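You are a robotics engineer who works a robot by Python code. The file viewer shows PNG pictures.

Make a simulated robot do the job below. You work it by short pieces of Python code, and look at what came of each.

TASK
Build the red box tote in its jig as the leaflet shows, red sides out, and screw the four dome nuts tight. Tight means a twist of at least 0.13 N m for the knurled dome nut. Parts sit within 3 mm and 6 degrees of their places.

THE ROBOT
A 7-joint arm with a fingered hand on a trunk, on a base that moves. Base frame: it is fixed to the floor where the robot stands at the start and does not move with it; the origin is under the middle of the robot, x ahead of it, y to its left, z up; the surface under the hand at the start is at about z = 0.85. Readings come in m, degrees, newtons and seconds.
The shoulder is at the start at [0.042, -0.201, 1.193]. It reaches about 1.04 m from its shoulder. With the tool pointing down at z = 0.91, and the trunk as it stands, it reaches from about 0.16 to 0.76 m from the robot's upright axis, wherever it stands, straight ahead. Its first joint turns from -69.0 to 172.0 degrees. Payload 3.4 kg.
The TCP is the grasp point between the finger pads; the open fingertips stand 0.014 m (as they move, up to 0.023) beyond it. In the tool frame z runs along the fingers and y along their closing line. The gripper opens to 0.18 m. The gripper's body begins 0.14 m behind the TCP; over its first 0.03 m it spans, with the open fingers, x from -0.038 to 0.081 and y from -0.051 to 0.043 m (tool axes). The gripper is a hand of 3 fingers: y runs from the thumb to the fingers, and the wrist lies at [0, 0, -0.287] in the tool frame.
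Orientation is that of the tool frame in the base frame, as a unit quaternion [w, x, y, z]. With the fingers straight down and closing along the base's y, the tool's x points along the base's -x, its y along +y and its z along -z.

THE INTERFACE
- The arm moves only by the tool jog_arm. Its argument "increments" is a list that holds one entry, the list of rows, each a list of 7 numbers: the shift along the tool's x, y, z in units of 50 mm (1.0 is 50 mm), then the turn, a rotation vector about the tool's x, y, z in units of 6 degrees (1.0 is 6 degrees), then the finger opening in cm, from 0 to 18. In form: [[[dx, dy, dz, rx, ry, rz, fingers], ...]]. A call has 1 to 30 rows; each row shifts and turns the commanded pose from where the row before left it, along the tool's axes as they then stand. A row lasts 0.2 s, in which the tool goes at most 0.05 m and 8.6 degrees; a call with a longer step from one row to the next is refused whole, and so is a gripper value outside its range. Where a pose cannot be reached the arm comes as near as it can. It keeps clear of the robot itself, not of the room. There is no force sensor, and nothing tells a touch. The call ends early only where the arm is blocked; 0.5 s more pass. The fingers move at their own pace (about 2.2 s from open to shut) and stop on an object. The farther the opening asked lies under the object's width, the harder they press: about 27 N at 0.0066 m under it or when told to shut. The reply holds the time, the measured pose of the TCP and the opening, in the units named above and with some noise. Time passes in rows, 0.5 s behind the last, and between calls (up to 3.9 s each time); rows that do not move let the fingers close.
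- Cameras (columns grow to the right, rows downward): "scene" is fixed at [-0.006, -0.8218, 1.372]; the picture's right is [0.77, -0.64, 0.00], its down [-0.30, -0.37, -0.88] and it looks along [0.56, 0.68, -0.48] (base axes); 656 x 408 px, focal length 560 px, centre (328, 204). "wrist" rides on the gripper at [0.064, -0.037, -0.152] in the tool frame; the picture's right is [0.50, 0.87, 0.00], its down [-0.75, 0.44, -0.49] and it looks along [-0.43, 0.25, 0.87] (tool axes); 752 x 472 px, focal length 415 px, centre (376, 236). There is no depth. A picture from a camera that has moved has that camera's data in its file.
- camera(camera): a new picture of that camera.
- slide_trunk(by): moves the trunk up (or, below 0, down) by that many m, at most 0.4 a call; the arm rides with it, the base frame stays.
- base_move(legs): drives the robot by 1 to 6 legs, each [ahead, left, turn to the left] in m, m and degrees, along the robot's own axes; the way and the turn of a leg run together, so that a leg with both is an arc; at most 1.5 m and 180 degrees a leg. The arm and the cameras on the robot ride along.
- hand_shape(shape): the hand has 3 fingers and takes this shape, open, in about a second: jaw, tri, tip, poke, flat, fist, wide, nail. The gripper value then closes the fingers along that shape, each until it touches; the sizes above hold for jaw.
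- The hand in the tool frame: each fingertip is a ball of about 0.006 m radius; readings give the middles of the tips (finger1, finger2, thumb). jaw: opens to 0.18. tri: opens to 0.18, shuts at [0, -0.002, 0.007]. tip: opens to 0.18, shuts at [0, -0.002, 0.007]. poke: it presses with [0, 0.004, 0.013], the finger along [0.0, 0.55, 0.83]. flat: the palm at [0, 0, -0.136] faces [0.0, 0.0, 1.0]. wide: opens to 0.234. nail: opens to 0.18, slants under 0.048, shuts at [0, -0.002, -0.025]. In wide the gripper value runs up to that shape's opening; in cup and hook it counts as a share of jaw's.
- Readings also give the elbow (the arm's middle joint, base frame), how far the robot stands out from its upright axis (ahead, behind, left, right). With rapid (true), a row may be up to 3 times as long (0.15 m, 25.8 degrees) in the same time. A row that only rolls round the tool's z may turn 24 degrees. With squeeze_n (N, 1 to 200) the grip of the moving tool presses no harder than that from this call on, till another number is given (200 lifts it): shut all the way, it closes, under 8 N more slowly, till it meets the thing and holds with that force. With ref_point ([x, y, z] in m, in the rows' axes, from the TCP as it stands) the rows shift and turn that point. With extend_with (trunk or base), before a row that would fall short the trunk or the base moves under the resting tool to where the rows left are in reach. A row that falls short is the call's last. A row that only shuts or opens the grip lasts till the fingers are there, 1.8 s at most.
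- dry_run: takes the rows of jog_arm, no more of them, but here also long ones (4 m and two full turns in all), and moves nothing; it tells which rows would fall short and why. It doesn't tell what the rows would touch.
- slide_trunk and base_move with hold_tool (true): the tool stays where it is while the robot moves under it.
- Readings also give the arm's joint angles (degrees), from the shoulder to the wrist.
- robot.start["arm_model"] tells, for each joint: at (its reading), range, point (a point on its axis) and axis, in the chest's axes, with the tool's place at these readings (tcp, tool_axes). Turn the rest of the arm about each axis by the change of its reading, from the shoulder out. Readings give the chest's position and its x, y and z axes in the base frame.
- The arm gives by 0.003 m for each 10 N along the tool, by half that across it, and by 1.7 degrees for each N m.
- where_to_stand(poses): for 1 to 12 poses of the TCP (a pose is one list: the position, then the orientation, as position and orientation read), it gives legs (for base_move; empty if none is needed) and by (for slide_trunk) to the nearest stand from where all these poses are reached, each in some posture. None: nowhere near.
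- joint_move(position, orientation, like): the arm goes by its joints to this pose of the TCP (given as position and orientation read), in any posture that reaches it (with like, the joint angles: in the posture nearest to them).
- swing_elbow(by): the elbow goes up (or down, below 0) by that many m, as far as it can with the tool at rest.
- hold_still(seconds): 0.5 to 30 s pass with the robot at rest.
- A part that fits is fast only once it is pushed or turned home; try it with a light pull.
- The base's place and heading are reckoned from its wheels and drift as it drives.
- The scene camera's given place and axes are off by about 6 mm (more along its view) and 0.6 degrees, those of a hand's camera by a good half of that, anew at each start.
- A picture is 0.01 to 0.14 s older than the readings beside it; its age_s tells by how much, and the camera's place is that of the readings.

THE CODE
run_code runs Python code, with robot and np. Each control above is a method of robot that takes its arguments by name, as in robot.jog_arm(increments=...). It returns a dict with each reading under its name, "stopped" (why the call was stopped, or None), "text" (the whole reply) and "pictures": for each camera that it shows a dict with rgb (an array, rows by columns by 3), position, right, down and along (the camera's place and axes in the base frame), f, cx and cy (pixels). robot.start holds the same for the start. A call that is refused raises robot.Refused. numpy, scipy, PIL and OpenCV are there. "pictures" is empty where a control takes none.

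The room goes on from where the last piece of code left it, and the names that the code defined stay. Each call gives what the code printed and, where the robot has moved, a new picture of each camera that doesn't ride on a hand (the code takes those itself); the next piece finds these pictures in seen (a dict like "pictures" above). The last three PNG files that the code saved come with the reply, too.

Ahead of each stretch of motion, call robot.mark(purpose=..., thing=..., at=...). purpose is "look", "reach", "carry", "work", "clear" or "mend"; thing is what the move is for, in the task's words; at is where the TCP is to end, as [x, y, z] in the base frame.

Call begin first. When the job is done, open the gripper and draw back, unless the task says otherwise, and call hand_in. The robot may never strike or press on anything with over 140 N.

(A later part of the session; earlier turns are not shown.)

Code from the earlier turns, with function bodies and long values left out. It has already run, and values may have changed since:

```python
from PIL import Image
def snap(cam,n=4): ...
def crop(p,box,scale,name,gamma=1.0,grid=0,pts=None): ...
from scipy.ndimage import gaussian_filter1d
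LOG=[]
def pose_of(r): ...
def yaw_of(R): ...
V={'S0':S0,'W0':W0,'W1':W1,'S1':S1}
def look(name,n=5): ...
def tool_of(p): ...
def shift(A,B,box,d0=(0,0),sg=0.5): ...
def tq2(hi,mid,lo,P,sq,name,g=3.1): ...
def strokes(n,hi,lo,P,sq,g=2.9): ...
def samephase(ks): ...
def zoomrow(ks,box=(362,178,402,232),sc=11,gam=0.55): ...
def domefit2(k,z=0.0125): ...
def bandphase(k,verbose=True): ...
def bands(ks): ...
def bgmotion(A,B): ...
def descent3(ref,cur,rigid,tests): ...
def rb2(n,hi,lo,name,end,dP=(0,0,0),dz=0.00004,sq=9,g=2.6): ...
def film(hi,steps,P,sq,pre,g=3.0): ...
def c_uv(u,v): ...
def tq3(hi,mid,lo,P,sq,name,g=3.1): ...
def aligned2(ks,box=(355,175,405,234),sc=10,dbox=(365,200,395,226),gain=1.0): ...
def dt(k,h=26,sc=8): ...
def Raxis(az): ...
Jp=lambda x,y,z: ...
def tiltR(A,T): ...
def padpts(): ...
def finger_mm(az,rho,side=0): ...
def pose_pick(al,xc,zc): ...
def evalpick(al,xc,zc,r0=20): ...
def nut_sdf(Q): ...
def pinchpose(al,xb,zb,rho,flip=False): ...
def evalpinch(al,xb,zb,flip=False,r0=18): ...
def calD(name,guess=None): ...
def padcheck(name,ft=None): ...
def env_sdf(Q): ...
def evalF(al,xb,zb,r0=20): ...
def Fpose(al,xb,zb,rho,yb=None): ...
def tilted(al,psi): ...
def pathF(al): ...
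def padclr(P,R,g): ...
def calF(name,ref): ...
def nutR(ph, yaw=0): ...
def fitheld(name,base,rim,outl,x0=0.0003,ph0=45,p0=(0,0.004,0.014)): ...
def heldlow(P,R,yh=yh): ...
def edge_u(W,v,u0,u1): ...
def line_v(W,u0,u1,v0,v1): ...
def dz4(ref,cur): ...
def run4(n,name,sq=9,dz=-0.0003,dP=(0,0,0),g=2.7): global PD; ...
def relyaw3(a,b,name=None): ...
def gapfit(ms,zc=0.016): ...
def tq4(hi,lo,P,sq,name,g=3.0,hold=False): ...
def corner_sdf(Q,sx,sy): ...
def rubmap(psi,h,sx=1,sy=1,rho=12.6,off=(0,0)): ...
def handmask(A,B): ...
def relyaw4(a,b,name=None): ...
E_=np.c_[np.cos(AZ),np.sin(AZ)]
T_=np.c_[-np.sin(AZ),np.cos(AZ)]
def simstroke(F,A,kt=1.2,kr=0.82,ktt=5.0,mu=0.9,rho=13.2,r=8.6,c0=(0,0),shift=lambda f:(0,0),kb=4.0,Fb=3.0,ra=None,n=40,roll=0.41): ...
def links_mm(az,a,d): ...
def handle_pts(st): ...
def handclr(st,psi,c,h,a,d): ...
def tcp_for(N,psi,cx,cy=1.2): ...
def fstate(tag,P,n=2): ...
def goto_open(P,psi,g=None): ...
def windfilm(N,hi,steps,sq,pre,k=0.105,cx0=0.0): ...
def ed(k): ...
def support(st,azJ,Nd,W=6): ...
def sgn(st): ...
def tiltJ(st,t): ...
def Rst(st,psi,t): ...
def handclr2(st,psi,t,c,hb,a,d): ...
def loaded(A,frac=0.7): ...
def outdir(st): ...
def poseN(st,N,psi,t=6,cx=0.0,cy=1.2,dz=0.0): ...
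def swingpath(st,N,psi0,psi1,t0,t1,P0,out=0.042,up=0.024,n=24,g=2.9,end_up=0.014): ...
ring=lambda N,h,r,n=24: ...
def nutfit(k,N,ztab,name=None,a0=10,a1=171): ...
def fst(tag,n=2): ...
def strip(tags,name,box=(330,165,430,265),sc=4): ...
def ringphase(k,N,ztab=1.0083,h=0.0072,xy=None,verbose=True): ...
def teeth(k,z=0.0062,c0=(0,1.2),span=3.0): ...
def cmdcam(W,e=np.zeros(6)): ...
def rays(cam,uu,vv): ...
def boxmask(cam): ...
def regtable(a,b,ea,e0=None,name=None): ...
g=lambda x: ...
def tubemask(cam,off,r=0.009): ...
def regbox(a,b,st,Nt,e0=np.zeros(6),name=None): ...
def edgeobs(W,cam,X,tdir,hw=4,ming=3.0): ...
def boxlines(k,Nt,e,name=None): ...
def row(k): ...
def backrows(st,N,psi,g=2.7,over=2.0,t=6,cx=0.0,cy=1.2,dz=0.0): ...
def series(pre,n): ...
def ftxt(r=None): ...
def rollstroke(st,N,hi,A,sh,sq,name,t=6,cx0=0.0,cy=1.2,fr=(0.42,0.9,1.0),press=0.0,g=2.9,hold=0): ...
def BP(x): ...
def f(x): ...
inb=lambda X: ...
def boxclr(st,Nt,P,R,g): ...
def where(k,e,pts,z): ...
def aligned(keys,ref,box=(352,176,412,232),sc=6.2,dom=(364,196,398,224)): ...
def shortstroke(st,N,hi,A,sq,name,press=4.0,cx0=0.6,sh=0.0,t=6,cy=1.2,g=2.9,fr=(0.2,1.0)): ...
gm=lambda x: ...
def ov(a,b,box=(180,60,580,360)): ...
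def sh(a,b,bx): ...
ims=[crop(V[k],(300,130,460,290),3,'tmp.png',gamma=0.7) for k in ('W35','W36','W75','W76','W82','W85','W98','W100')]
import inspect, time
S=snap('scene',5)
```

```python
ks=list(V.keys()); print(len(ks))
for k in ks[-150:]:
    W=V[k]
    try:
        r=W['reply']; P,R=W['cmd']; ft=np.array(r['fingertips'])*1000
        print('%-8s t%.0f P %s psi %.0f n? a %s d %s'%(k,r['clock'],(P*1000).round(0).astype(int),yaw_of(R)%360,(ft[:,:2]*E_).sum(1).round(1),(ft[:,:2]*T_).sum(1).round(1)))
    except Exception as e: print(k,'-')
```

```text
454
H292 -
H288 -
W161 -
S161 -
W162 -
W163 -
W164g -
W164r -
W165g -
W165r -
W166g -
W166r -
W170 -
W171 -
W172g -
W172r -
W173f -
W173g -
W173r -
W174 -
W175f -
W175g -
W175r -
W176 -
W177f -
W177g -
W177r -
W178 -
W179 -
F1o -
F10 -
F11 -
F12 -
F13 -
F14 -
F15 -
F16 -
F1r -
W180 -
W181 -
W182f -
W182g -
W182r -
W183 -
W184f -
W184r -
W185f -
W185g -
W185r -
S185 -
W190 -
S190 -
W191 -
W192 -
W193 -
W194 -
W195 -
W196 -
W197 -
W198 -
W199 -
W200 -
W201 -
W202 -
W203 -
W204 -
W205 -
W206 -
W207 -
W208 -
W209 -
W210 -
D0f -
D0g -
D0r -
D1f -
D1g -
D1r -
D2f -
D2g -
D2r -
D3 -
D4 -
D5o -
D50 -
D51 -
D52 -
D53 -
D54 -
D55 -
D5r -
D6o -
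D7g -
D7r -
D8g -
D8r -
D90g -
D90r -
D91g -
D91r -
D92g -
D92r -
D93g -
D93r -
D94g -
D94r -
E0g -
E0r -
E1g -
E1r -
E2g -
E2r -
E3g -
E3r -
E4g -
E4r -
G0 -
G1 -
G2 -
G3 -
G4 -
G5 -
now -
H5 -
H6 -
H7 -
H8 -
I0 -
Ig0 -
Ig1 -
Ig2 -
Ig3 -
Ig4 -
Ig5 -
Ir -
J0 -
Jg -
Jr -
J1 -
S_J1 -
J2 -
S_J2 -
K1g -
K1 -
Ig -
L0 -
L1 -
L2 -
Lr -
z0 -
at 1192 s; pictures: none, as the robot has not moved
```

```python
print(V['Lr'].keys(), V['Lr']['reply'].keys(), V['Lr']['read'].keys())
print(len(LOG))
for i,(P,R,g,r) in enumerate(LOG):
    if r['clock']>860:
        ft=np.array(r['fingertips'])*1000
        print(i,'t%.0f'%r['clock'],(P*1000).round(0).astype(int),'psi %.0f'%(yaw_of(R)%360),'g %.1f'%g,'a',(ft[:,:2]*E_).sum(1).round(1),'d',(ft[:,:2]*T_).sum(1).round(1),'z',ft[:,2].round(0))
```

```text
] psi 80 g 0.0 a [12.5 14.  10.8] d [-0.4  0.8 -0.3] z [7. 7. 6.]
336 t952 [ 415 -124 1050] psi 134 g 0.0 a [12.7 14.5 10.6] d [ 0.  -0.4  0.4] z [7. 8. 7.]
337 t954 [ 415 -121 1030] psi 134 g 0.0 a [12.2 14.5 10.6] d [-0.2 -0.4  0.4] z [7. 8. 7.]
338 t955 [ 416 -122 1025] psi 134 g 0.0 a [12.2 14.5 10.6] d [-0.2 -0.4  0.4] z [7. 8. 7.]
339 t957 [ 416 -122 1024] psi 84 g 0.0 a [12.2 14.  10.6] d [-0.2 -1.8  0.4] z [7. 7. 7.]
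340 t958 [ 416 -122 1024] psi 84 g 2.8 a [20.7 19.7 21. ] d [-0.  -0.6 -0.3] z [7. 7. 7.]
341 t961 [ 415 -122 1024] psi 90 g 0.0 a [13.1 14.5 11. ] d [-0.2 -1.2  0.3] z [7. 7. 7.]
342 t962 [ 415 -122 1024] psi 86 g 0.0 a [12.9 13.6 10.2] d [-0.5 -0.1 -1. ] z [7. 7. 6.]
343 t963 [ 415 -122 1024] psi 86 g 3.1 a [21.6 22.  21.4] d [ 0.2 -0.1 -0.3] z [8. 7. 7.]
344 t967 [ 415 -122 1024] psi 90 g 0.0 a [11.2 14.2 10.7] d [-1.  -0.7  0.3] z [8. 7. 5.]
345 t968 [ 415 -122 1024] psi 86 g 0.0 a [12.3 14.2 10.2] d [-1.1 -0.7  0.1] z [8. 7. 7.]
346 t969 [ 415 -122 1024] psi 86 g 3.1 a [21.5 21.5 22. ] d [ 0.8  0.4 -0.7] z [8. 7. 7.]
347 t973 [ 415 -122 1024] psi 90 g 0.0 a [11.5 13.6 11.4] d [ 0.1 -0.8  1. ] z [7. 7. 7.]
348 t973 [ 415 -122 1024] psi 86 g 0.0 a [11.5 14.1 11.4] d [ 0.1 -1.2  1. ] z [7. 7. 7.]
349 t975 [ 415 -122 1024] psi 86 g 3.1 a [22.3 20.5 22.5] d [-1.  -0.3  0.3] z [7. 7. 7.]
350 t984 [ 415 -122 1024] psi 84 g 2.7 a [19.2 19.6 20.3] d [-0.3 -0.3  0.2] z [8. 7. 6.]
351 t992 [ 415 -122 1024] psi 84 g 2.7 a [19.  19.6 19.2] d [-0.5 -0.3  0.8] z [7. 7. 7.]
352 t1000 [ 415 -122 1024] psi 84 g 2.7 a [20.4 19.5 20.2] d [-0.1 -0.8  0.1] z [7. 8. 8.]
353 t1009 [ 415 -122 1023] psi 84 g 2.7 a [19.1 19.5 19.5] d [-1.5  0.2  0. ] z [8. 7. 7.]
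354 t1017 [ 415 -122 1023] psi 84 g 2.7 a [20.7 20.5 19.8] d [-0.1 -0.4  0.1] z [8. 8. 7.]
355 t1025 [ 415 -122 1023] psi 84 g 2.7 a [19.9 19.8 19.2] d [-0.5 -1.4  0.2] z [9. 7. 6.]
356 t1033 [ 415 -122 1023] psi 84 g 2.7 a [20.1 19.8 20.2] d [-0.5  0.7 -0.3] z [7. 7. 8.]
357 t1035 [ 415 -122 1023] psi 134 g 2.7 a [19.7 19.8 20.2] d [ 0.9 -0.1 -0.3] z [8. 8. 8.]
358 t1036 [ 415 -122 1023] psi 134 g 0.0 a [12.7 14.2 11.7] d [-0.6 -0.8  0. ] z [7. 7. 7.]
359 t1037 [ 415 -122 1023] psi 124 g 0.0 a [13.  13.3 11.7] d [ 0.3 -1.6  0. ] z [7. 7. 7.]
360 t1038 [ 415 -122 1023] psi 114 g 0.0 a [12.3 13.3 11.7] d [-0.4 -1.6  0. ] z [7. 7. 7.]
361 t1039 [ 415 -122 1023] psi 104 g 0.0 a [13.2 12.5 11.4] d [ 1.2 -0.7  0.3] z [7. 7. 7.]
362 t1040 [ 415 -122 1023] psi 94 g 0.0 a [13.3 12.8 12.4] d [-0.4 -2.4  0.7] z [7. 7. 8.]
363 t1040 [ 415 -122 1023] psi 84 g 0.0 a [13.2 12.1 12.4] d [-1.7 -3.1  0.7] z [7. 7. 8.]
364 t1042 [ 415 -122 1023] psi 84 g 3.0 a [21.8 20.7 21.1] d [-0.6  0.  -0.7] z [7. 7. 6.]
365 t1043 [ 415 -122 1023] psi 134 g 3.0 a [21.8 20.7 21.1] d [-0.6  0.  -0.7] z [7. 7. 6.]
366 t1046 [ 415 -122 1024] psi 84 g 0.0 a [12.5 13.3 12.2] d [-0.3 -0.4 -0.1] z [8. 6. 7.]
367 t1047 [ 415 -122 1024] psi 84 g 3.0 a [20.7 20.6 21. ] d [0.1 1.1 0.2] z [7. 7. 7.]
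368 t1056 [ 415 -122 1024] psi 84 g 2.7 a [21.  20.6 20.1] d [-0.7 -0.3  0. ] z [8. 8. 8.]
369 t1064 [ 415 -122 1024] psi 84 g 2.7 a [19.5 19.9 19.1] d [ 0.3  0.1 -0.3] z [7. 7. 7.]
370 t1073 [ 415 -122 1024] psi 84 g 2.7 a [21.1 19.8 19.9] d [0.  0.2 0.3] z [6. 8. 9.]
371 t1077 [ 415 -122 1024] psi 84 g 2.7 a [19.6 19.9 18.9] d [-0.5 -0.5  0.1] z [7. 7. 7.]
372 t1080 [ 415 -122 1024] psi 84 g 0.0 a [12.1 13.3 10.9] d [-0.3 -0.6 -0.3] z [7. 7. 7.]
373 t1082 [ 415 -122 1024] psi 84 g 3.0 a [21.8 21.5 20.5] d [-0.3 -0.5  0.6] z [7. 7. 7.]
374 t1091 [ 415 -122 1024] psi 84 g 2.7 a [19.4 19.1 19.9] d [ 0.2 -0.1  0.1] z [7. 8. 7.]
375 t1099 [ 415 -122 1024] psi 84 g 2.7 a [19.4 19.1 18.8] d [ 0.2 -0.1  0.4] z [7. 8. 7.]
376 t1103 [ 415 -122 1024] psi 84 g 0.0 a [12.6 13.1 11.8] d [-1.  -0.4  0.4] z [7. 6. 6.]
377 t1104 [ 415 -122 1024] psi 84 g 2.9 a [22.5 20.8 19.7] d [0.4 0.1 0.6] z [7. 7. 7.]
378 t1108 [ 415 -122 1024] psi 84 g 0.0 a [12.7 13.9 12.2] d [ 0.  -1.5 -0.3] z [7. 7. 7.]
379 t1109 [ 415 -122 1024] psi 84 g 2.9 a [20.7 21.  19.9] d [-0.7 -0.1  0.1] z [7. 7. 7.]
380 t1113 [ 415 -122 1024] psi 84 g 0.0 a [13.2 12.  11.5] d [-0.9  0.8 -0.1] z [7. 8. 6.]
381 t1114 [ 415 -122 1024] psi 84 g 2.9 a [20.2 19.8 20.3] d [-0.4  0.  -0.1] z [8. 7. 7.]
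382 t1118 [ 415 -122 1024] psi 84 g 0.0 a [13.  12.5 12.7] d [-1.1 -0.1 -0.5] z [7. 8. 6.]
383 t1119 [ 415 -122 1024] psi 84 g 2.9 a [20.9 20.7 19.9] d [ 0.8  0.7 -0.1] z [8. 7. 7.]
384 t1123 [ 415 -122 1024] psi 84 g 0.0 a [13.  13.8 11.3] d [-1.4 -0.5 -0.1] z [8. 7. 6.]
385 t1124 [ 415 -122 1024] psi 84 g 2.9 a [20.1 22.1 20.4] d [-0.  -0.2  0.4] z [7. 7. 7.]
386 t1128 [ 415 -122 1024] psi 100 g 0.0 a [12.8 12.7 11.3] d [-1.8  1.4  0.6] z [7. 7. 5.]
387 t1129 [ 415 -122 1024] psi 100 g 3.0 a [22.1 20.9 20.2] d [-0.5  0.2  0.6] z [7. 7. 7.]
388 t1133 [ 415 -122 1024] psi 100 g 0.0 a [12.8 12.9 11. ] d [-1.4 -2.7  0. ] z [7. 7. 6.]
389 t1134 [ 415 -122 1024] psi 100 g 3.0 a [21.2 21.3 21. ] d [-1.1 -0.5 -0.7] z [7. 7. 7.]
390 t1137 [ 415 -122 1024] psi 100 g 0.0 a [11.1 14.3 11.1] d [-3.9 -3.4 -0.1] z [8. 7. 7.]
391 t1139 [ 415 -122 1024] psi 100 g 3.0 a [20.6 22.1 21.2] d [-1.5 -0.4  0.2] z [7. 8. 7.]
392 t1142 [ 415 -122 1024] psi 100 g 0.0 a [12.1 11.6 11.9] d [-5.  -4.6  0.2] z [7. 8. 6.]
393 t1143 [ 415 -122 1024] psi 100 g 3.0 a [21.8 20.8 21.7] d [-1.5 -0.7 -0.6] z [7. 8. 7.]
394 t1147 [ 415 -122 1024] psi 100 g 0.0 a [13.5 11.4 10.2] d [-4.2 -3.7 -0.3] z [7. 7. 6.]
395 t1148 [ 415 -122 1024] psi 100 g 3.0 a [21.5 21.4 21.4] d [-1.2 -0.5  0.3] z [8. 7. 8.]
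396 t1151 [ 414 -121 1024] psi 135 g 0.0 a [14.9 12.8 11.8] d [ 0.8 -0.2  0.4] z [7. 7. 7.]
397 t1152 [ 414 -121 1024] psi 124 g 0.0 a [14.  12.8 11.2] d [-1.6  0.  -0.2] z [7. 7. 6.]
398 t1153 [ 413 -120 1024] psi 113 g 0.0 a [15.4 11.2 11.3] d [-2.3 -1.4 -0.7] z [7. 6. 8.]
399 t1154 [ 414 -119 1024] psi 102 g 0.0 a [15.4 12.6  9.7] d [-2.3 -0.9 -0.1] z [7. 7. 7.]
400 t1154 [ 414 -118 1024] psi 91 g 0.0 a [13.5  6.2  4.7] d [ 1.1  5.4 -0.2] z [6. 4. 5.]
401 t1156 [ 414 -122 1024] psi 100 g 2.9 a [22.3 21.4 21. ] d [-0.3 -0.9  0.7] z [7. 7. 7.]
402 t1161 [ 412 -122 1036] psi 254 g 2.9 a [22.3 21.  21. ] d [-0.3  0.4  0.7] z [7. 8. 7.]
403 t1162 [ 412 -121 1022] psi 254 g 2.9 a [22.3 21.  21. ] d [-0.3  0.4  0.7] z [7. 8. 7.]
404 t1163 [ 412 -121 1022] psi 254 g 0.0 a [13.4 14.1 10.6] d [-0.4  0.6  0.9] z [7. 6. 6.]
405 t1164 [ 412 -121 1018] psi 248 g 0.0 a [12.2 14.   9.3] d [ 0.1 -0.8 -0.8] z [7. 7. 6.]
406 t1165 [ 413 -120 1017] psi 240 g 0.0 a [11.7 14.8  9.3] d [-2.1 -1.5 -0.8] z [6. 7. 6.]
407 t1166 [ 413 -120 1017] psi 231 g 0.0 a [10.5 15.1  9.3] d [-2.2 -1.3 -0.8] z [6. 8. 6.]
408 t1167 [ 414 -119 1017] psi 223 g 0.0 a [-2.8  6.4  9.3] d [11.8  5.   0.2] z [2. 5. 4.]
409 t1168 [ 413 -120 1022] psi 223 g 2.9 a [ 0.8 11.6 12.8] d [14.   6.3 -0.5] z [1. 5. 6.]
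410 t1168 [ 413 -120 1022] psi 223 g 2.9 a [22.1 20.  21.4] d [ 0.3 -0.7  0.5] z [8. 7. 8.]
411 t1170 [ 413 -121 1024] psi 254 g 2.9 a [20.4 20.  21.5] d [ 1.4 -0.7 -0.1] z [8. 7. 8.]
412 t1171 [ 413 -121 1024] psi 218 g 0.0 a [ 9.4 12.5  9.6] d [-3.7 -4.8 -0.3] z [6. 6. 6.]
413 t1173 [ 413 -121 1024] psi 218 g 2.9 a [21.3 21.4 21.1] d [-0.1 -0.2 -0.4] z [7. 7. 7.]
414 t1175 [ 413 -121 1022] psi 255 g 2.9 a [19.6 20.7 21.1] d [-0.9  0.1 -0.4] z [6. 7. 7.]
415 t1177 [ 410 -123 1022] psi 209 g 0.0 a [2.6 2.5 3.5] d [-2.5  5.5 -0.4] z [5. 4. 4.]
416 t1178 [ 410 -123 1022] psi 209 g 2.9 a [17.6 21.3 20.5] d [-5.3 -0.5 -0.3] z [5. 7. 6.]
417 t1181 [ 392 -113 1016] psi 209 g 2.9 a [21.5 21.3 20.5] d [-0.1 -0.5 -0.3] z [8. 7. 6.]
418 t1184 [ 413 -121 1022] psi 249 g 2.9 a [21.8 21.3 20.5] d [ 0.7 -0.5 -0.3] z [7. 7. 6.]
419 t1186 [ 412 -123 1018] psi 234 g 0.0 a [12.  12.9  8.6] d [-4.  -2.9  0.2] z [6. 6. 6.]
420 t1187 [ 412 -123 1022] psi 249 g 2.9 a [21.8 21.  21. ] d [-0.8  0.5  0.8] z [8. 7. 6.]
421 t1189 [ 412 -123 1022] psi 225 g 0.0 a [12.7 12.7 11.4] d [-2.2 -1.6 -0.3] z [6. 7. 7.]
422 t1192 [ 412 -123 1022] psi 225 g 2.9 a [20.6 20.8 19.6] d [-0.3  0.6  0.2] z [7. 8. 7.]
at 1192 s; pictures: none, as the robot has not moved
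```

```python
import linecache,re
for i,(P,R,g,r) in enumerate(LOG):
    if 0.05<g<2.0:
        ft=np.array(r['fingertips'])*1000
        print(i,'t%.0f'%r['clock'],r['shape'],(P*1000).round(0).astype(int),'psi %.0f'%(yaw_of(R)%360),'g %.2f'%g,'gap %.1f'%(r['finger_gap']*1000),'a',(ft[:,:2]*E_).sum(1).round(1),'d',(ft[:,:2]*T_).sum(1).round(1),'z',ft[:,2].round(0))
cells=sorted([(int(k[4:]),k) for k in linecache.cache if re.fullmatch(r'code\d+',k)])
print(len(cells),cells[-1])
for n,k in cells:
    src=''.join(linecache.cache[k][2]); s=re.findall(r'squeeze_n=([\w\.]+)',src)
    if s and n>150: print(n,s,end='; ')
```

```text
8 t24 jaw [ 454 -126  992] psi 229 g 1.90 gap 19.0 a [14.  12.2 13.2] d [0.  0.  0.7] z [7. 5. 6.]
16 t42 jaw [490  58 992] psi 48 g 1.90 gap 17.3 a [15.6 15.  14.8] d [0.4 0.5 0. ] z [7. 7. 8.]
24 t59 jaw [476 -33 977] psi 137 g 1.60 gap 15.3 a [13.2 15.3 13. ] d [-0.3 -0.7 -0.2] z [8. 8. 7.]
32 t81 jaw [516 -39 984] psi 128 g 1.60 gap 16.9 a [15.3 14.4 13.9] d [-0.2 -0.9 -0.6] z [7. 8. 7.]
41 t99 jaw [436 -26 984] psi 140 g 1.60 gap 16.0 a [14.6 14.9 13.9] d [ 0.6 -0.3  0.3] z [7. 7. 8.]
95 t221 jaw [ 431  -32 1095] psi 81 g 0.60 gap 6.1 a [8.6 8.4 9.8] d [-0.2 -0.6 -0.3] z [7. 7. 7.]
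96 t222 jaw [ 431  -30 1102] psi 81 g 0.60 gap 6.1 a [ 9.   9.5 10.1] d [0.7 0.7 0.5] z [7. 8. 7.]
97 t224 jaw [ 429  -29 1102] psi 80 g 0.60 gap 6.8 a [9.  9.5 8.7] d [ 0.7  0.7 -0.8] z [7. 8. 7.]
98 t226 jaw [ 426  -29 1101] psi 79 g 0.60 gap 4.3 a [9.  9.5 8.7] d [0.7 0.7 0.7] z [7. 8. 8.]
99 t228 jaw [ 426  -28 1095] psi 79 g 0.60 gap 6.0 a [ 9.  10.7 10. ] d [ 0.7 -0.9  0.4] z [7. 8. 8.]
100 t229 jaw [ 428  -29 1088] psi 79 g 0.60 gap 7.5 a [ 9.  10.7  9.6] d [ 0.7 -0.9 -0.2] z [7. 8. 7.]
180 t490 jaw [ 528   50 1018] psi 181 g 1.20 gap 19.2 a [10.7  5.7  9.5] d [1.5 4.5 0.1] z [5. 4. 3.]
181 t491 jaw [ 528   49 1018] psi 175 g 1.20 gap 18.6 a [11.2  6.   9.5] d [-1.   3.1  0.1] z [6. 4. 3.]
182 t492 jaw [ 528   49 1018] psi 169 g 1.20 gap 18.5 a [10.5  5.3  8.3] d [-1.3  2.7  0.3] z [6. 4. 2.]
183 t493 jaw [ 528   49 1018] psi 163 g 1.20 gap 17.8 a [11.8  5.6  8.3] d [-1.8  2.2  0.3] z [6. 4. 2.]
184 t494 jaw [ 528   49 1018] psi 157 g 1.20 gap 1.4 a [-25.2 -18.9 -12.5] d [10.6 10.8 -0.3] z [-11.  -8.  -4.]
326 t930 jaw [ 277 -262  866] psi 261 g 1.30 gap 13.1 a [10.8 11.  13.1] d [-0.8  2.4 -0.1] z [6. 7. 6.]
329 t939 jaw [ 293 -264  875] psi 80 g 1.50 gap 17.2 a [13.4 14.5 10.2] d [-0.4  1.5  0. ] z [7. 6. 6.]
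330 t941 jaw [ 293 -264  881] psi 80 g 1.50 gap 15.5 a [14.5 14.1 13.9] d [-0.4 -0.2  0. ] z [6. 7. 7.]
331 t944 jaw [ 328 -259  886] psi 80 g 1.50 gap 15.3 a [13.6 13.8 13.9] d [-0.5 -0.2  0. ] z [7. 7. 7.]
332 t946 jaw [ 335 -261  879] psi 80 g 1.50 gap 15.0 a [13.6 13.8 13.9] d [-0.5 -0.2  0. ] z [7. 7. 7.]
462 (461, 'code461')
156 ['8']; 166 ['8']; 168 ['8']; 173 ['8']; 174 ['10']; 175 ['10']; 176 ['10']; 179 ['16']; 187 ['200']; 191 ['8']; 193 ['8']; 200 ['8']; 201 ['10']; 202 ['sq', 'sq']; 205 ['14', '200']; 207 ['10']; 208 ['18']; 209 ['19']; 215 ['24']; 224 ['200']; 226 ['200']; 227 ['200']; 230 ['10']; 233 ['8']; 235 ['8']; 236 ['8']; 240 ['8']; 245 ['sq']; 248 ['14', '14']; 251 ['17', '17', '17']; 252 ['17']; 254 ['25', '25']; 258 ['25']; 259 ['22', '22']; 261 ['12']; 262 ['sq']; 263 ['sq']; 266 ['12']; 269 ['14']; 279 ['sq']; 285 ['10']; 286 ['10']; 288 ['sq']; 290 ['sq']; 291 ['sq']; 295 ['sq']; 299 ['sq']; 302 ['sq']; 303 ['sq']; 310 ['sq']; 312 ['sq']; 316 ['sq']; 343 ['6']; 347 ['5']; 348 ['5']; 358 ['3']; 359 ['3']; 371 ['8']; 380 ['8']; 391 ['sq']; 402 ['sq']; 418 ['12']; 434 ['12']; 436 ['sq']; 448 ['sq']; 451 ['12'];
at 1192 s; pictures: none, as the robot has not moved
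```

```python
for i,(P,R,g,r) in enumerate(LOG[:336]):
    if g<0.05:
        ft=np.array(r['fingertips'])*1000
        print(i,'t%.0f'%r['clock'],r['shape'][:1],*(P*1000).round(0).astype(int),'p%.0f'%(yaw_of(R)%360),'a',*(ft[:,:2]*E_).sum(1).round(1),'d',*(ft[:,:2]*T_).sum(1).round(1),'z',*ft[:,2].round(0).astype(int))
```

```text
.4 14.0 12.1 d 0.1 0.1 0.5 z 7 7 5
106 t240 j 496 -138 1045 p144 a 12.2 12.9 12.1 d 1.1 -0.9 0.5 z 7 7 7
107 t242 j 497 -139 1028 p144 a 12.2 13.8 12.1 d 1.1 0.5 0.5 z 7 7 7
108 t242 j 497 -139 1023 p144 a 11.8 13.5 13.6 d 1.5 -0.3 -0.1 z 6 6 7
109 t244 j 497 -139 1022 p76 a 12.6 13.6 12.3 d 0.1 0.5 0.3 z 6 6 7
112 t266 j 497 -137 1019 p79 a 11.3 13.5 13.3 d -0.5 -3.2 -0.2 z 7 7 7
113 t278 j 497 -137 1019 p79 a 10.0 14.3 12.4 d -2.4 -3.1 0.1 z 8 8 6
119 t308 j 496 -137 1021 p80 a 12.4 13.3 11.1 d -1.1 -4.0 -0.1 z 7 7 5
121 t321 j 496 -137 1021 p80 a 12.6 13.1 12.0 d -1.2 -3.9 0.4 z 7 7 7
123 t334 j 496 -137 1021 p80 a 10.2 9.2 8.7 d -1.6 0.0 -0.5 z 6 6 4
125 t348 j 496 -137 1020 p80 a 3.8 7.9 8.5 d -2.2 -5.6 0.6 z 5 5 5
127 t361 j 496 -137 1020 p80 a 7.5 7.7 11.7 d 5.4 -2.3 0.0 z 6 5 6
130 t370 j 496 -137 1018 p126 a 11.3 12.5 11.7 d 1.0 1.3 -0.4 z 7 7 8
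131 t371 j 496 -137 1018 p118 a 14.0 12.8 9.9 d -0.6 -0.4 -0.2 z 7 7 6
132 t372 j 496 -137 1018 p110 a 12.8 12.9 9.9 d -1.3 -1.5 -0.2 z 7 8 6
133 t373 j 496 -137 1018 p102 a 12.8 11.8 9.5 d -1.3 -3.5 -0.5 z 7 7 6
134 t374 j 496 -137 1018 p94 a 12.8 13.3 9.5 d -1.3 -4.0 -0.5 z 7 8 6
137 t380 j 496 -138 1018 p127 a 17.2 12.0 12.4 d -0.4 6.5 -0.5 z 6 9 8
138 t382 j 496 -138 1018 p119 a 9.2 9.6 7.2 d -2.2 1.0 -0.7 z 5 7 5
139 t382 j 496 -138 1018 p111 a 10.1 9.5 7.2 d -3.4 0.9 -0.7 z 5 7 5
140 t383 j 496 -138 1018 p103 a 10.8 9.0 7.2 d -5.5 -2.3 -0.7 z 5 7 5
141 t384 j 496 -138 1018 p95 a 11.2 7.3 7.2 d -6.4 -6.8 -0.7 z 5 7 5
145 t391 j 587 -169 863 p145 a 14.8 13.8 12.3 d 0.1 0.5 -0.7 z 7 6 8
146 t392 j 587 -169 883 p145 a 12.9 13.8 10.3 d 0.4 0.5 0.2 z 6 6 6
147 t395 j 530 55 1045 p203 a 13.6 14.2 9.9 d 1.2 -0.8 0.5 z 7 7 7
148 t396 j 528 52 1028 p203 a 13.6 14.2 9.9 d 1.2 -0.8 0.5 z 7 7 7
149 t397 j 528 52 1025 p203 a 13.6 13.9 11.1 d 1.2 0.7 0.1 z 7 7 7
151 t407 j 528 50 1022 p140 a 9.2 11.8 9.9 d -0.6 -0.0 -0.2 z 6 6 6
153 t421 j 528 50 1022 p140 a 12.3 9.1 11.1 d 0.9 0.5 -0.3 z 8 6 7
155 t434 j 529 50 1020 p147 a -3.2 4.3 4.2 d 2.3 -4.4 0.3 z 3 3 4
159 t445 j 529 51 1017 p180 a 12.8 13.4 12.1 d -0.2 0.4 0.1 z 8 7 6
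160 t446 j 529 51 1017 p172 a 1.0 -0.3 5.1 d -4.2 8.6 0.1 z 2 1 3
162 t449 j 527 49 1017 p178 a 11.5 13.0 13.2 d 1.7 -0.8 0.2 z 6 5 6
163 t450 j 527 49 1017 p170 a 11.1 11.4 13.2 d -0.5 -2.9 0.2 z 6 5 6
164 t451 j 527 49 1017 p162 a 10.5 10.3 13.2 d -1.4 -0.7 0.2 z 6 5 6
165 t452 j 527 49 1017 p154 a 10.5 10.8 13.2 d -1.4 -0.6 0.2 z 6 7 6
166 t453 j 527 49 1017 p146 a 9.5 12.9 12.9 d -2.5 0.7 -0.3 z 6 6 6
169 t458 j 527 50 1017 p181 a 11.7 11.7 12.4 d -0.6 -1.1 -0.1 z 7 7 6
170 t458 j 527 50 1017 p177 a 11.7 13.0 12.4 d -0.6 -1.9 -0.1 z 7 7 6
171 t460 j 527 50 1017 p173 a 7.5 11.6 12.4 d -0.8 -0.0 -0.1 z 6 6 6
172 t461 j 527 50 1017 p169 a 9.7 10.8 12.4 d -2.5 -0.8 -0.1 z 5 5 6
173 t461 j 527 50 1017 p165 a 5.8 4.2 6.9 d 2.8 14.9 0.5 z 5 2 4
174 t472 j 542 47 1007 p165 a -13.0 -4.9 -6.0 d 9.9 10.5 -1.1 z 3 5 5
175 t478 j 566 43 987 p165 a -11.9 -4.9 -6.0 d 9.3 10.5 -1.1 z 2 5 5
189 t507 j 361 -55 864 p265 a 13.4 14.4 11.5 d 0.2 0.2 -0.3 z 7 8 6
190 t508 j 359 -55 885 p265 a 12.5 14.4 12.0 d -0.4 0.2 0.4 z 7 8 6
191 t511 j 448 65 1050 p321 a 13.4 14.4 11.0 d 0.9 0.2 0.0 z 7 8 7
192 t513 j 447 64 1028 p321 a 13.4 13.6 11.0 d 0.9 -2.0 0.0 z 7 7 7
193 t513 j 447 64 1024 p321 a 13.4 13.0 11.0 d 0.9 -0.8 0.0 z 7 7 7
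195 t524 j 448 65 1021 p260 a 10.8 13.0 13.4 d 0.2 -2.7 0.2 z 7 6 7
198 t542 j 448 65 1021 p260 a 11.9 12.4 14.3 d -1.0 -1.6 -0.6 z 6 7 6
200 t556 j 448 65 1020 p260 a 12.4 13.3 14.1 d -1.3 -3.4 -0.4 z 7 6 7
202 t564 j 448 65 1020 p260 a 12.0 11.9 14.6 d -2.1 -2.4 0.3 z 6 6 6
205 t583 j 448 65 1020 p264 a 11.3 11.9 13.6 d -1.9 -2.5 -0.3 z 7 8 6
207 t589 j 448 65 1020 p292 a 10.7 12.3 11.8 d -0.7 -2.1 0.1 z 7 6 6
208 t590 j 448 65 1020 p266 a 10.7 11.5 11.8 d -0.7 -2.9 0.1 z 7 6 6
209 t595 j 449 65 1019 p296 a 14.1 8.5 12.1 d -3.2 2.1 -0.2 z 6 7 5
210 t596 j 449 65 1019 p282 a 13.7 8.6 11.6 d -6.2 -2.7 0.5 z 6 7 6
211 t597 j 449 65 1019 p268 a 3.0 6.7 14.9 d 9.5 -1.6 -0.4 z 2 7 6
213 t602 j 447 66 1019 p299 a 7.1 11.4 7.9 d -1.5 -1.2 0.4 z 6 6 5
214 t603 j 447 66 1019 p293 a 5.9 10.5 6.2 d -3.5 -4.1 -1.0 z 6 6 4
215 t604 j 447 66 1019 p288 a 5.0 10.5 6.2 d -3.9 -4.1 -1.0 z 5 6 4
217 t608 j 448 65 1019 p300 a 9.0 11.0 8.5 d -2.2 -0.7 -0.2 z 5 7 6
218 t609 j 448 65 1019 p294 a 8.0 9.0 6.3 d -4.5 -1.5 0.1 z 5 5 4
220 t614 j 449 65 1019 p301 a 12.6 13.3 11.4 d -2.0 0.0 -0.3 z 6 6 7
221 t615 j 449 65 1019 p291 a 12.3 12.7 11.4 d -0.4 -0.3 -0.3 z 7 6 7
222 t616 j 449 65 1019 p281 a 13.3 12.9 9.7 d 0.2 -0.6 0.6 z 7 7 6
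223 t617 j 449 65 1019 p271 a 13.3 13.0 8.4 d 0.2 -2.9 0.1 z 7 7 5
224 t621 j 449 65 1019 p293 a 17.8 10.7 10.7 d -0.2 1.9 -0.3 z 7 7 7
225 t622 j 449 65 1019 p266 a 14.8 10.7 12.2 d 0.5 -2.4 0.4 z 7 7 7
226 t626 j 449 65 1019 p293 a 16.5 10.5 12.2 d -0.8 2.7 0.4 z 7 6 7
227 t627 j 449 65 1019 p266 a 13.6 7.9 10.6 d 0.5 -3.5 0.0 z 5 6 6
228 t631 j 449 65 1019 p293 a 16.1 11.3 13.4 d -0.3 2.7 -0.4 z 8 8 7
229 t632 j 449 65 1019 p266 a 12.9 7.4 11.8 d -0.3 -4.8 0.9 z 4 6 6
232 t637 j 449 66 1019 p294 a 14.0 12.0 10.2 d -2.4 -1.2 -0.5 z 7 6 7
233 t638 j 449 66 1019 p272 a 11.9 13.2 10.2 d -2.4 -2.9 -0.5 z 7 6 7
234 t639 j 449 66 1019 p267 a 12.3 12.9 11.0 d -1.3 -2.9 0.9 z 6 7 6
237 t644 j 451 68 1019 p296 a 7.1 10.4 12.4 d -3.4 1.2 -0.1 z 4 5 6
238 t646 j 451 68 1019 p291 a 5.9 7.5 12.5 d 2.0 -0.8 0.5 z 4 5 7
240 t650 j 448 65 1019 p294 a 13.0 13.1 13.0 d -0.1 -0.1 0.2 z 5 7 6
241 t651 j 448 65 1019 p272 a 13.0 13.2 13.0 d -0.1 -2.5 0.2 z 5 5 6
243 t655 j 448 65 1019 p294 a 12.5 11.5 12.9 d -2.7 -2.5 -0.4 z 6 6 5
244 t656 j 448 65 1019 p272 a 10.7 11.5 13.5 d 0.5 -2.5 -0.6 z 6 6 5
246 t660 j 448 65 1019 p294 a 11.0 12.2 12.9 d -1.9 -2.5 0.1 z 6 5 5
247 t661 j 448 65 1019 p272 a 12.1 12.2 12.9 d -1.4 -2.5 0.1 z 7 5 5
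249 t666 j 448 65 1019 p294 a 12.5 12.9 13.1 d -2.7 0.2 0.6 z 6 6 6
250 t667 j 448 65 1019 p272 a 10.8 12.8 12.6 d 3.9 -3.4 -0.5 z 7 6 5
252 t672 j 448 65 1019 p294 a 9.7 9.2 12.2 d -1.9 -2.4 0.1 z 5 5 6
253 t672 j 448 65 1019 p272 a 4.1 9.4 14.7 d 10.8 -2.9 0.1 z 2 5 7
256 t678 j 448 65 1019 p300 a 11.4 10.7 15.2 d -2.1 -2.0 0.3 z 7 7 5
257 t679 j 448 65 1019 p296 a 11.2 10.3 15.2 d -0.1 -2.5 0.3 z 7 6 5
258 t680 j 448 65 1019 p292 a 11.9 10.7 15.2 d -0.4 -2.6 0.3 z 6 6 5
259 t681 j 448 65 1019 p288 a -0.5 6.5 15.9 d 6.9 3.2 -0.2 z 4 5 6
265 t721 j 447 67 1020 p264 a 5.0 12.7 8.6 d -1.1 -4.2 0.2 z 5 7 7
267 t727 j 447 65 1020 p268 a 9.7 10.3 10.1 d -1.1 -5.4 -0.3 z 6 7 8
269 t732 j 447 64 1020 p270 a 13.2 4.2 7.3 d -2.8 -8.1 -0.1 z 6 7 7
277 t768 j 528 51 1020 p270 a 13.1 12.4 11.3 d -1.5 -1.9 0.0 z 7 8 6
279 t772 j 528 51 1020 p276 a 12.0 12.0 10.1 d -0.8 -2.8 0.3 z 7 6 6
280 t774 j 528 51 1020 p270 a 10.2 12.3 10.1 d 1.3 -1.3 0.3 z 6 7 6
284 t792 j 528 51 1020 p276 a 12.2 14.5 11.2 d -0.1 -1.1 0.2 z 7 7 6
285 t793 j 528 51 1020 p270 a 12.2 13.9 11.2 d -0.1 -2.4 0.2 z 7 6 6
288 t807 j 528 51 1020 p276 a 13.7 13.1 12.5 d -1.3 -0.9 0.5 z 7 7 6
289 t808 j 528 51 1020 p270 a 11.9 12.6 12.5 d 2.2 -1.7 0.5 z 8 7 6
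303 t876 j 528 51 1020 p304 a 11.3 14.6 12.0 d 0.8 -0.5 0.4 z 8 8 6
304 t877 j 528 51 1020 p300 a 12.8 14.2 11.1 d -0.6 0.9 -0.4 z 7 7 6
305 t878 j 528 51 1020 p294 a 12.1 14.0 10.3 d -0.9 -0.6 -1.1 z 8 7 7
306 t878 j 528 51 1020 p290 a 12.9 13.4 10.3 d -2.3 -0.8 -1.1 z 6 8 7
307 t879 j 528 51 1020 p284 a 12.9 13.4 10.3 d -2.3 -0.8 -1.1 z 6 8 7
308 t880 j 528 51 1020 p280 a 12.9 13.5 10.3 d -2.3 -1.0 -1.1 z 6 7 7
309 t881 j 528 51 1020 p274 a 10.2 15.0 10.1 d -1.7 -0.9 0.2 z 6 8 6
313 t898 j 496 -138 1020 p96 a 10.1 15.1 10.4 d -4.0 -3.0 -0.6 z 6 7 8
314 t898 j 496 -138 1020 p90 a 9.4 15.1 10.3 d -3.3 -3.0 0.5 z 6 7 6
317 t911 j 496 -137 1020 p90 a 10.8 13.3 10.5 d -3.8 -4.1 -0.2 z 6 7 6
319 t916 j 496 -137 1020 p98 a 11.0 10.2 9.3 d -4.9 -4.4 0.4 z 6 7 6
320 t917 j 496 -137 1020 p92 a 8.6 12.0 9.1 d -2.8 -3.4 0.4 z 6 8 7
324 t927 j 274 -261 868 p261 a 8.8 8.2 1.1 d -0.8 -0.1 -0.4 z 5 5 5
335 t949 j 325 -259 876 p80 a 12.5 14.0 10.8 d -0.4 0.8 -0.3 z 7 7 6
at 1192 s; pictures: none, as the robot has not moved
```

```python
def psim(cmd,par,T,dt=4e-4,rec=10):
    """cmd(t)->(hx,hy,alpha,a_aim) arrays, already lagged; nut at the origin; mm, N, rad"""
    n=len(par['mu']); az=np.radians([30,150,270]); e0=np.exp(1j*az)[None]
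    h,al,s=cmd(0.0); a=np.ones((n,3))*s[:,None]; d=np.zeros((n,3)); ft=np.zeros((n,3)); xb=np.zeros(n,complex); vb=xb.copy(); xa=xb.copy()
    mu,v0,k0,kr,Fm,ct=[par[k][:,None] for k in('mu','v0','k0','kr','Fm','ct')]; soft=np.array([1,1,0.])[None]; out=[]; Bp=None; alp=al; xbp=xb; cr=0.4
    for i in range(int(T/dt)):
        h,al,s=cmd(i*dt); e=e0*np.exp(1j*al)[:,None]; B=(h+xa)[:,None]+(a+1j*d)*e
        if Bp is None: Bp=B
        rel=B-xb[:,None]; R=np.abs(rel); nn=rel/R; N=np.maximum(0,0.6*(14.6-R))+np.maximum(0,40*(12.9-R))
        vs=(((B-Bp)-(xb-xbp)[:,None])*np.conj(nn)).imag-5.0*(al-alp)[:,None]
        ft=(ft+40*vs)/(1+40*dt*v0/np.maximum(N,1e-3)); ft=np.clip(ft,-mu*N,mu*N)
        Fn=(-N+1j*ft)*nn; loc=-Fn*np.conj(e); Fi=np.clip(kr*(a-s[:,None]),-27,Fm)
        Bp=B; alp=al; xbp=xb
        a=a+dt*(loc.real-Fi)/cr; d=d+soft*dt*(loc.imag-(k0-Fi/25)*d)/ct
        Ft=Fn.sum(1); xa=xa+dt*(-Ft-6.7*xa)/0.5
        u=xb*np.conj(par['ax']); fr=6*u; q=np.hypot(fr.real/par['Fl'],fr.imag/par['Fc']); fr=fr/np.maximum(q,1)*par['ax']
        vb=(vb+dt*(Ft-fr)/2.5e-4)/(1+dt*0.02/2.5e-4); xb=xb+dt*vb
        if i%rec==0: out.append(np.c_[np.full(n,i*dt),ft.sum(1)*7.7e-3,np.abs(xb),a,d[:,:2],N])
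    return np.array(out)
def lagged(rows,T):
    """rows: (n,m,4): cx,cy (nut in the tool), roll deg, g; one row each 0.2 s"""
    tt=np.arange(0,T+0.01,0.004); m=rows.shape[1]; X=np.stack([np.stack([np.interp(tt,0.2*np.arange(m),r[:,j]) for j in range(4)],-1) for r in rows])
    X=gaussian_filter1d(X,0.07/0.004,axis=1,mode='nearest'); al=np.radians(X[...,2]); h=-(X[...,0]+1j*X[...,1])*np.exp(1j*al); s=6.5+5*X[...,3]
    for i in range(1,len(tt)): s[:,i]=s[:,i-1]+np.clip(s[:,i]-s[:,i-1],-41*0.004,41*0.004)
    def cmd(t):
        x=t/0.004; i=int(x); f=x-i; return h[:,i]*(1-f)+h[:,i+1]*f, al[:,i]*(1-f)+al[:,i+1]*f, s[:,i]*(1-f)+s[:,i+1]*f
    return cmd
import itertools
PS=np.array(list(itertools.product([0.4,0.6,1.0],[1.5,6],[1.2,1.7,2.5])))
def mkpar(PS,Fm,kr=12,ax=np.exp(-1j*np.pi/6)):
    n=len(PS); return dict(mu=PS[:,0],v0=PS[:,1],k0=PS[:,2],kr=np.ones(n)*kr,Fm=np.ones(n)*Fm,ct=np.full(n,0.08),ax=np.full(n,ax),Fl=np.full(n,3.5),Fc=np.full(n,1.8))
t0=time.time()
for name,A,Fm in (('I 12N 36',36,12),('K 17N 15',15,17)):
    rows=np.array([[0,0,0,2.2],[0,0,0,0],[0,0,0,0],[0,0,0,0],[0,0,A*0.4,0],[0,0,A,0],[0,0,A,0],[0,0,A,0]],float)
    o=psim(lagged(np.repeat(rows[None],len(PS),0),1.4),mkpar(PS,Fm),1.4); print(name)
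    for j,p in enumerate(PS): print(p,'Tmax %.3f end %.3f box %.1f'%(o[:,j,1].max(),o[-1,j,1],o[:,j,2].max()),'a',o[-1,j,3:6].round(1),'d',o[-1,j,6:8].round(1))
print(time.time()-t0)
```

```text
I 12N 36
[0.4 1.5 1.2] Tmax 0.050 end 0.018 box 0.5 a [12.3 11.2 12.5] d [-5.  -5.1]
[0.4 1.5 1.7] Tmax 0.070 end 0.048 box 0.3 a [11.7 11.9 12.6] d [-4.4 -4.5]
[0.4 1.5 2.5] Tmax 0.104 end 0.073 box 1.3 a [10.5 13.1 12.6] d [-3.5 -3.5]
[0.4 6.  1.2] Tmax 0.049 end 0.005 box 0.5 a [12.  11.5 12.6] d [-4.8 -4.9]
[0.4 6.  1.7] Tmax 0.068 end 0.033 box 0.3 a [11.6 12.2 12.6] d [-4.  -4.1]
[0.4 6.  2.5] Tmax 0.099 end 0.066 box 0.7 a [11.2 12.9 12.7] d [-3.  -3.1]
[0.6 1.5 1.2] Tmax 0.077 end 0.019 box 2.4 a [14.   9.5 12.2] d [-5.9 -6. ]
[0.6 1.5 1.7] Tmax 0.100 end 0.073 box 1.3 a [13.  10.6 12.5] d [-5.1 -5.2]
[0.6 1.5 2.5] Tmax 0.133 end 0.111 box 0.5 a [11.6 12.1 12.6] d [-4.1 -4.1]
[0.6 6.  1.2] Tmax 0.075 end 0.014 box 2.0 a [13.5 10.2 12.3] d [-5.5 -5.6]
[0.6 6.  1.7] Tmax 0.098 end 0.056 box 1.2 a [12.7 11.3 12.5] d [-4.4 -4.4]
[0.6 6.  2.5] Tmax 0.128 end 0.075 box 0.5 a [11.8 12.4 12.7] d [-3.2 -3.2]
[1.  1.5 1.2] Tmax 0.114 end 0.019 box 3.8 a [15.3  8.3 11.9] d [-6.6 -6.6]
[1.  1.5 1.7] Tmax 0.162 end 0.085 box 3.7 a [15.2  8.5 11.9] d [-6.3 -6.2]
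[1.  1.5 2.5] Tmax 0.231 end 0.175 box 3.1 a [14.7  9.2 12.1] d [-5.6 -5.6]
[1.  6.  1.2] Tmax 0.094 end 0.014 box 2.6 a [14.1  9.7 12.2] d [-5.8 -5.8]
[1.  6.  1.7] Tmax 0.132 end 0.062 box 2.4 a [13.9 10.3 12.3] d [-4.9 -4.8]
[1.  6.  2.5] Tmax 0.190 end 0.112 box 2.0 a [13.6 11.  12.4] d [-3.8 -3.7]
K 17N 15
[0.4 1.5 1.2] Tmax 0.041 end -0.009 box 1.4 a [13.8 10.9 12.4] d [-2.9 -2.9]
[0.4 1.5 1.7] Tmax 0.060 end 0.022 box 1.3 a [13.8 11.  12.4] d [-2.7 -2.7]
[0.4 1.5 2.5] Tmax 0.089 end 0.066 box 1.1 a [13.6 11.2 12.4] d [-2.5 -2.5]
[0.4 6.  1.2] Tmax 0.035 end -0.010 box 0.9 a [13.3 11.4 12.4] d [-2.7 -2.8]
[0.4 6.  1.7] Tmax 0.051 end 0.018 box 0.8 a [13.1 11.6 12.5] d [-2.4 -2.4]
[0.4 6.  2.5] Tmax 0.078 end 0.046 box 0.7 a [13.  11.8 12.5] d [-1.9 -1.9]
[0.6 1.5 1.2] Tmax 0.041 end -0.009 box 1.4 a [13.8 10.9 12.4] d [-2.9 -2.9]
[0.6 1.5 1.7] Tmax 0.060 end 0.022 box 1.3 a [13.8 11.  12.4] d [-2.7 -2.7]
[0.6 1.5 2.5] Tmax 0.094 end 0.067 box 1.2 a [13.7 11.1 12.4] d [-2.5 -2.5]
[0.6 6.  1.2] Tmax 0.035 end -0.010 box 0.9 a [13.3 11.4 12.4] d [-2.7 -2.8]
[0.6 6.  1.7] Tmax 0.051 end 0.018 box 0.8 a [13.1 11.6 12.5] d [-2.4 -2.4]
[0.6 6.  2.5] Tmax 0.078 end 0.046 box 0.7 a [13.  11.8 12.5] d [-1.9 -1.9]
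[1.  1.5 1.2] Tmax 0.041 end -0.009 box 1.4 a [13.8 10.9 12.4] d [-2.9 -2.9]
[1.  1.5 1.7] Tmax 0.060 end 0.022 box 1.3 a [13.8 11.  12.4] d [-2.7 -2.7]
[1.  1.5 2.5] Tmax 0.094 end 0.067 box 1.2 a [13.7 11.1 12.4] d [-2.5 -2.5]
[1.  6.  1.2] Tmax 0.035 end -0.010 box 0.9 a [13.3 11.4 12.4] d [-2.7 -2.8]
[1.  6.  1.7] Tmax 0.051 end 0.018 box 0.8 a [13.1 11.6 12.5] d [-2.4 -2.4]
[1.  6.  2.5] Tmax 0.078 end 0.046 box 0.7 a [13.  11.8 12.5] d [-1.9 -1.9]
1.870469331741333
at 1192 s; pictures: none, as the robot has not moved
```

```python
U_=np.exp(-1j*np.pi/6); W_=np.exp(1j*np.pi/3)
def design(u0,u1,g,A,w=0.0,g0=2.3,fr=(0.0,0.4,1.0),hold=1,eu=0,ew=0):
    def c(u): z=(u+eu)*U_+(w+ew)*W_; return [z.real,z.imag]
    rows=[c(u0)+[0,g0],c(u0)+[0,g0]]
    for f in fr: rows.append(c(u0+(u1-u0)*f)+[A*f,g])
    for k in range(hold): rows.append(c(u1)+[A,g])
    while len(rows)<9: rows.append(rows[-1])
    return np.array(rows,float)
PS=np.array([[0.4,4,2.0],[0.6,2,1.7],[0.6,6,2.0],[1.0,6,1.5]])
def evald(D,PS=PS,Fm=27,kr=12,T=1.6):
    rows=np.repeat(np.array(D),len(PS),0); P=np.tile(PS,(len(D),1)); o=psim(lagged(rows,T),mkpar(P,Fm,kr),T)
    Tq=gaussian_filter1d(o[:,:,1],0.03/0.004,axis=0); return o,Tq.max(0).reshape(len(D),-1),Tq[-1].reshape(len(D),-1),o[:,:,2].max(0).reshape(len(D),-1)
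G=[(u,u,g,A) for u in (0,2,4,5.5,7) for g in (0.6,0.8,1.0,1.2) for A in (20,40)]
t0=time.time(); o,Tm,Te,Bx=evald([design(*x) for x in G]); print(time.time()-t0)
for x,a,b,c in zip(G,Tm,Te,Bx): print(x,'peak',a.round(2),'end',b.round(2),'box',c.round(1))
```

```text
1.3501172065734863
(0, 0, 0.6, 20) peak [0.07 0.07 0.06 0.04] end [ 0.01  0.02 -0.01 -0.05] box [1.5 1.7 1.3 1.4]
(0, 0, 0.6, 40) peak [0.08 0.12 0.13 0.15] end [-0.04  0.02 -0.03 -0.05] box [1.2 2.  1.8 2.7]
(0, 0, 0.8, 20) peak [0.07 0.1  0.1  0.09] end [-0.    0.02 -0.01 -0.03] box [0.3 0.5 0.4 0.6]
(0, 0, 0.8, 40) peak [0.07 0.1  0.11 0.16] end [ 0.01  0.02  0.01 -0.01] box [0.3 0.4 0.4 1.3]
(0, 0, 1.0, 20) peak [0.06 0.08 0.08 0.1 ] end [0.02 0.03 0.01 0.  ] box [0.1 0.2 0.2 0.3]
(0, 0, 1.0, 40) peak [0.09 0.1  0.11 0.12] end [0.03 0.05 0.03 0.02] box [0.3 0.3 0.2 0.4]
(0, 0, 1.2, 20) peak [0.03 0.05 0.05 0.05] end [0.01 0.02 0.01 0.01] box [0.  0.1 0.1 0.1]
(0, 0, 1.2, 40) peak [0.03 0.05 0.05 0.07] end [0.01 0.02 0.01 0.01] box [0.  0.1 0.1 0.1]
(2, 2, 0.6, 20) peak [0.11 0.13 0.12 0.11] end [0.04 0.07 0.03 0.01] box [1.2 1.4 1.1 1.4]
(2, 2, 0.6, 40) peak [0.11 0.16 0.17 0.18] end [0.   0.06 0.   0.  ] box [1.3 1.4 1.3 2.5]
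(2, 2, 0.8, 20) peak [0.1  0.14 0.14 0.15] end [0.02 0.07 0.02 0.02] box [1.3 1.  1.2 1.1]
(2, 2, 0.8, 40) peak [0.1  0.14 0.15 0.2 ] end [ 0.01  0.03  0.   -0.01] box [2.  1.6 1.8 1.3]
(2, 2, 1.0, 20) peak [0.07 0.1  0.1  0.14] end [0.02 0.04 0.01 0.01] box [1.4 1.2 1.4 1.3]
(2, 2, 1.0, 40) peak [0.09 0.1  0.11 0.15] end [0.03 0.04 0.02 0.01] box [1.9 1.9 1.8 1.5]
(2, 2, 1.2, 20) peak [0.03 0.04 0.04 0.08] end [0.01 0.01 0.   0.  ] box [1.4 1.4 1.4 1.4]
(2, 2, 1.2, 40) peak [0.03 0.05 0.05 0.07] end [0.01 0.02 0.01 0.01] box [1.6 1.6 1.6 1.5]
(4, 4, 0.6, 20) peak [0.14 0.17 0.15 0.18] end [0.07 0.11 0.06 0.07] box [2.6 2.2 2.2 2.2]
(4, 4, 0.6, 40) peak [0.14 0.19 0.19 0.2 ] end [0.04 0.08 0.04 0.05] box [2.8 2.3 2.4 2.8]
(4, 4, 0.8, 20) peak [0.12 0.17 0.17 0.19] end [0.04 0.1  0.06 0.07] box [3.1 2.3 2.8 2.6]
(4, 4, 0.8, 40) peak [0.12 0.17 0.17 0.21] end [0.01 0.05 0.01 0.06] box [3.9 3.4 3.6 2.3]
(4, 4, 1.0, 20) peak [0.07 0.1  0.1  0.19] end [0.01 0.04 0.01 0.03] box [3.3 3.1 3.2 3. ]
(4, 4, 1.0, 40) peak [0.08 0.11 0.11 0.2 ] end [0.02 0.04 0.02 0.07] box [3.9 3.7 3.7 2.7]
(4, 4, 1.2, 20) peak [0.04 0.07 0.08 0.15] end [-0.    0.01 -0.    0.01] box [3.3 3.1 3.3 2.8]
(4, 4, 1.2, 40) peak [0.04 0.07 0.07 0.17] end [0.01 0.02 0.01 0.01] box [3.6 3.6 3.6 3.5]
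(5.5, 5.5, 0.6, 20) peak [0.16 0.19 0.18 0.2 ] end [0.09 0.12 0.08 0.11] box [3.5 3.3 3.5 3.5]
(5.5, 5.5, 0.6, 40) peak [0.17 0.2  0.19 0.22] end [0.06 0.09 0.06 0.12] box [3.5 3.3 3.7 3. ]
(5.5, 5.5, 0.8, 20) peak [0.14 0.17 0.17 0.2 ] end [0.06 0.12 0.07 0.13] box [4.3 3.6 4.  3.6]
(5.5, 5.5, 0.8, 40) peak [0.14 0.17 0.17 0.21] end [0.02 0.08 0.04 0.13] box [5.2 4.4 4.7 2.2]
(5.5, 5.5, 1.0, 20) peak [0.07 0.15 0.15 0.2 ] end [0.01 0.04 0.01 0.11] box [4.5 4.4 4.5 3.5]
(5.5, 5.5, 1.0, 40) peak [0.08 0.14 0.15 0.21] end [0.02 0.04 0.01 0.13] box [5.2 5.  5.  1.6]
(5.5, 5.5, 1.2, 20) peak [0.07 0.13 0.13 0.18] end [-0.    0.02 -0.    0.06] box [4.3 4.  4.  2.6]
(5.5, 5.5, 1.2, 40) peak [0.06 0.12 0.13 0.22] end [0.   0.01 0.   0.13] box [5.  5.  5.  1.3]
(7, 7, 0.6, 20) peak [0.12 0.21 0.19 0.21] end [-0.    0.15  0.15  0.17] box [6.6 2.9 3.6 4.1]
(7, 7, 0.6, 40) peak [0.11 0.22 0.21 0.22] end [-0.    0.12  0.14  0.13] box [6.9 2.9 2.7 2.8]
(7, 7, 0.8, 20) peak [0.11 0.21 0.19 0.2 ] end [-0.01  0.16  0.16  0.18] box [5.9 2.  2.8 3.3]
(7, 7, 0.8, 40) peak [0.1  0.22 0.21 0.22] end [-0.    0.13  0.15  0.14] box [6.4 2.6 2.1 2. ]
(7, 7, 1.0, 20) peak [0.1  0.21 0.2  0.2 ] end [-0.01  0.17  0.16  0.17] box [2.3 1.  2.1 2.5]
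(7, 7, 1.0, 40) peak [0.09 0.23 0.22 0.22] end [-0.    0.15  0.16  0.15] box [5.2 2.5 1.7 1.6]
(7, 7, 1.2, 20) peak [0.08 0.21 0.21 0.2 ] end [-0.    0.17  0.08  0.09] box [1.6 0.5 1.4 1.6]
(7, 7, 1.2, 40) peak [0.08 0.21 0.21 0.23] end [-0.    0.01 -0.    0.15] box [4.1 6.2 6.1 1.6]
at 1192 s; pictures: none, as the robot has not moved
```

```python
def design2(x,eu=0,ew=0,g0=2.3,A=30):
    u0,u1,u2,w0,w1,g,f1=x
    def c(u,w): z=(u+eu)*U_+(w+ew)*W_; return [z.real,z.imag]
    rows=[c(u0,w0)+[0,g0],c(u0,w0)+[0,g0],c(u0,w0)+[0,g],c(u1,(w0+w1)/2)+[A*f1,g],c(u2,w1)+[A,g]]
    while len(rows)<8: rows.append(rows[-1])
    return np.array(rows,float)
rng=np.random.default_rng(1)
SC=np.array([[0.4,4,2.0,12,0.5,0],[0.4,2,1.6,17,-0.5,0.4],[0.6,2,1.7,17,0.6,-0.4],[0.6,6,2.0,8,-0.5,0],[0.55,4,1.6,12,0.6,0.5],[1.0,6,1.5,12,-0.5,-0.4],[1.0,3,1.5,17,0.6,0.3],[0.5,4,2.2,17,0,0]])
def ev2(X,A=30,SC=SC,Fm=27):
    rows=np.array([design2(x,s[4],s[5],A=A) for x in X for s in SC]); P=np.tile(SC,(len(X),1)); par=mkpar(P,Fm); par['kr']=P[:,3]
    o=psim(lagged(rows,1.4),par,1.4); Tq=gaussian_filter1d(o[:,:,1],0.05/0.004,axis=0)
    return o,Tq.max(0).reshape(len(X),-1),Tq[-1].reshape(len(X),-1),o[:,:,2].max(0).reshape(len(X),-1)
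m=np.array([6.5,5,5,0,0,0.8,0.5]); sd=np.array([1.2,1.5,1.5,1.0,1.0,0.2,0.2]); t0=time.time()
for it in range(7):
    X=m+sd*rng.standard_normal((48,7)); X[0]=m; X[:,5]=np.clip(X[:,5],0.4,1.3); X[:,6]=np.clip(X[:,6],0.15,0.85)
    o,Tm,Te,Bx=ev2(X); sc=np.minimum(Tm,0.19).mean(1)+0.5*Tm.min(1)-0.006*Bx.mean(1)-0.004*Bx.max(1)
    b=np.argsort(-sc)[:8]; print(it,X[b[0]].round(2),'peak',Tm[b[0]].round(2),'box',Bx[b[0]].round(1),'%.3f %.0fs'%(sc[b[0]],time.time()-t0)); m=X[b].mean(0); sd=0.5*sd+0.6*X[b].std(0)
print(m.round(2),sd.round(2))
```

```text
0 [ 5.66  3.31  5.14 -0.18  0.2   0.48  0.85] peak [0.18 0.15 0.21 0.2  0.2  0.23 0.23 0.19] box [3.5 3.2 4.1 2.2 3.2 3.4 3.3 3.5] 0.223 2s
1 [ 7.01  1.29  4.16 -1.69  0.09  0.52  0.19] peak [0.19 0.18 0.22 0.21 0.22 0.23 0.23 0.19] box [4.2 4.3 4.6 2.6 3.3 3.8 4.  3.7] 0.234 5s
2 [ 6.11  3.62  4.27 -0.3   0.15  0.61  0.51] peak [0.17 0.16 0.22 0.19 0.19 0.22 0.22 0.18] box [3.6 3.5 3.7 2.  2.4 3.  3.  3.1] 0.231 7s
3 [ 6.53  3.17  4.75 -0.65  1.62  0.4   0.49] peak [0.18 0.17 0.22 0.2  0.22 0.22 0.22 0.18] box [3.6 3.5 3.6 2.  2.4 2.8 2.9 2.9] 0.239 10s
4 [ 6.38  2.63  4.94 -0.2   0.43  0.47  0.23] peak [0.18 0.17 0.21 0.2  0.21 0.21 0.22 0.18] box [3.1 3.3 3.7 1.9 2.8 3.2 3.  3.2] 0.239 12s
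5 [ 6.43  2.42  4.14 -0.44  1.22  0.61  0.31] peak [0.18 0.17 0.22 0.19 0.2  0.22 0.22 0.18] box [3.3 3.4 3.2 1.5 2.  2.4 2.5 2.6] 0.241 15s
6 [ 6.45  3.42  4.72 -0.35  0.42  0.55  0.15] peak [0.18 0.18 0.22 0.2  0.21 0.22 0.22 0.18] box [3.4 3.4 3.5 1.7 2.6 2.9 2.8 2.8] 0.242 17s
[ 6.33  2.91  4.27 -0.43  0.88  0.57  0.26] [0.24 0.69 0.64 0.39 0.45 0.07 0.16]
at 1192 s; pictures: none, as the robot has not moved
```

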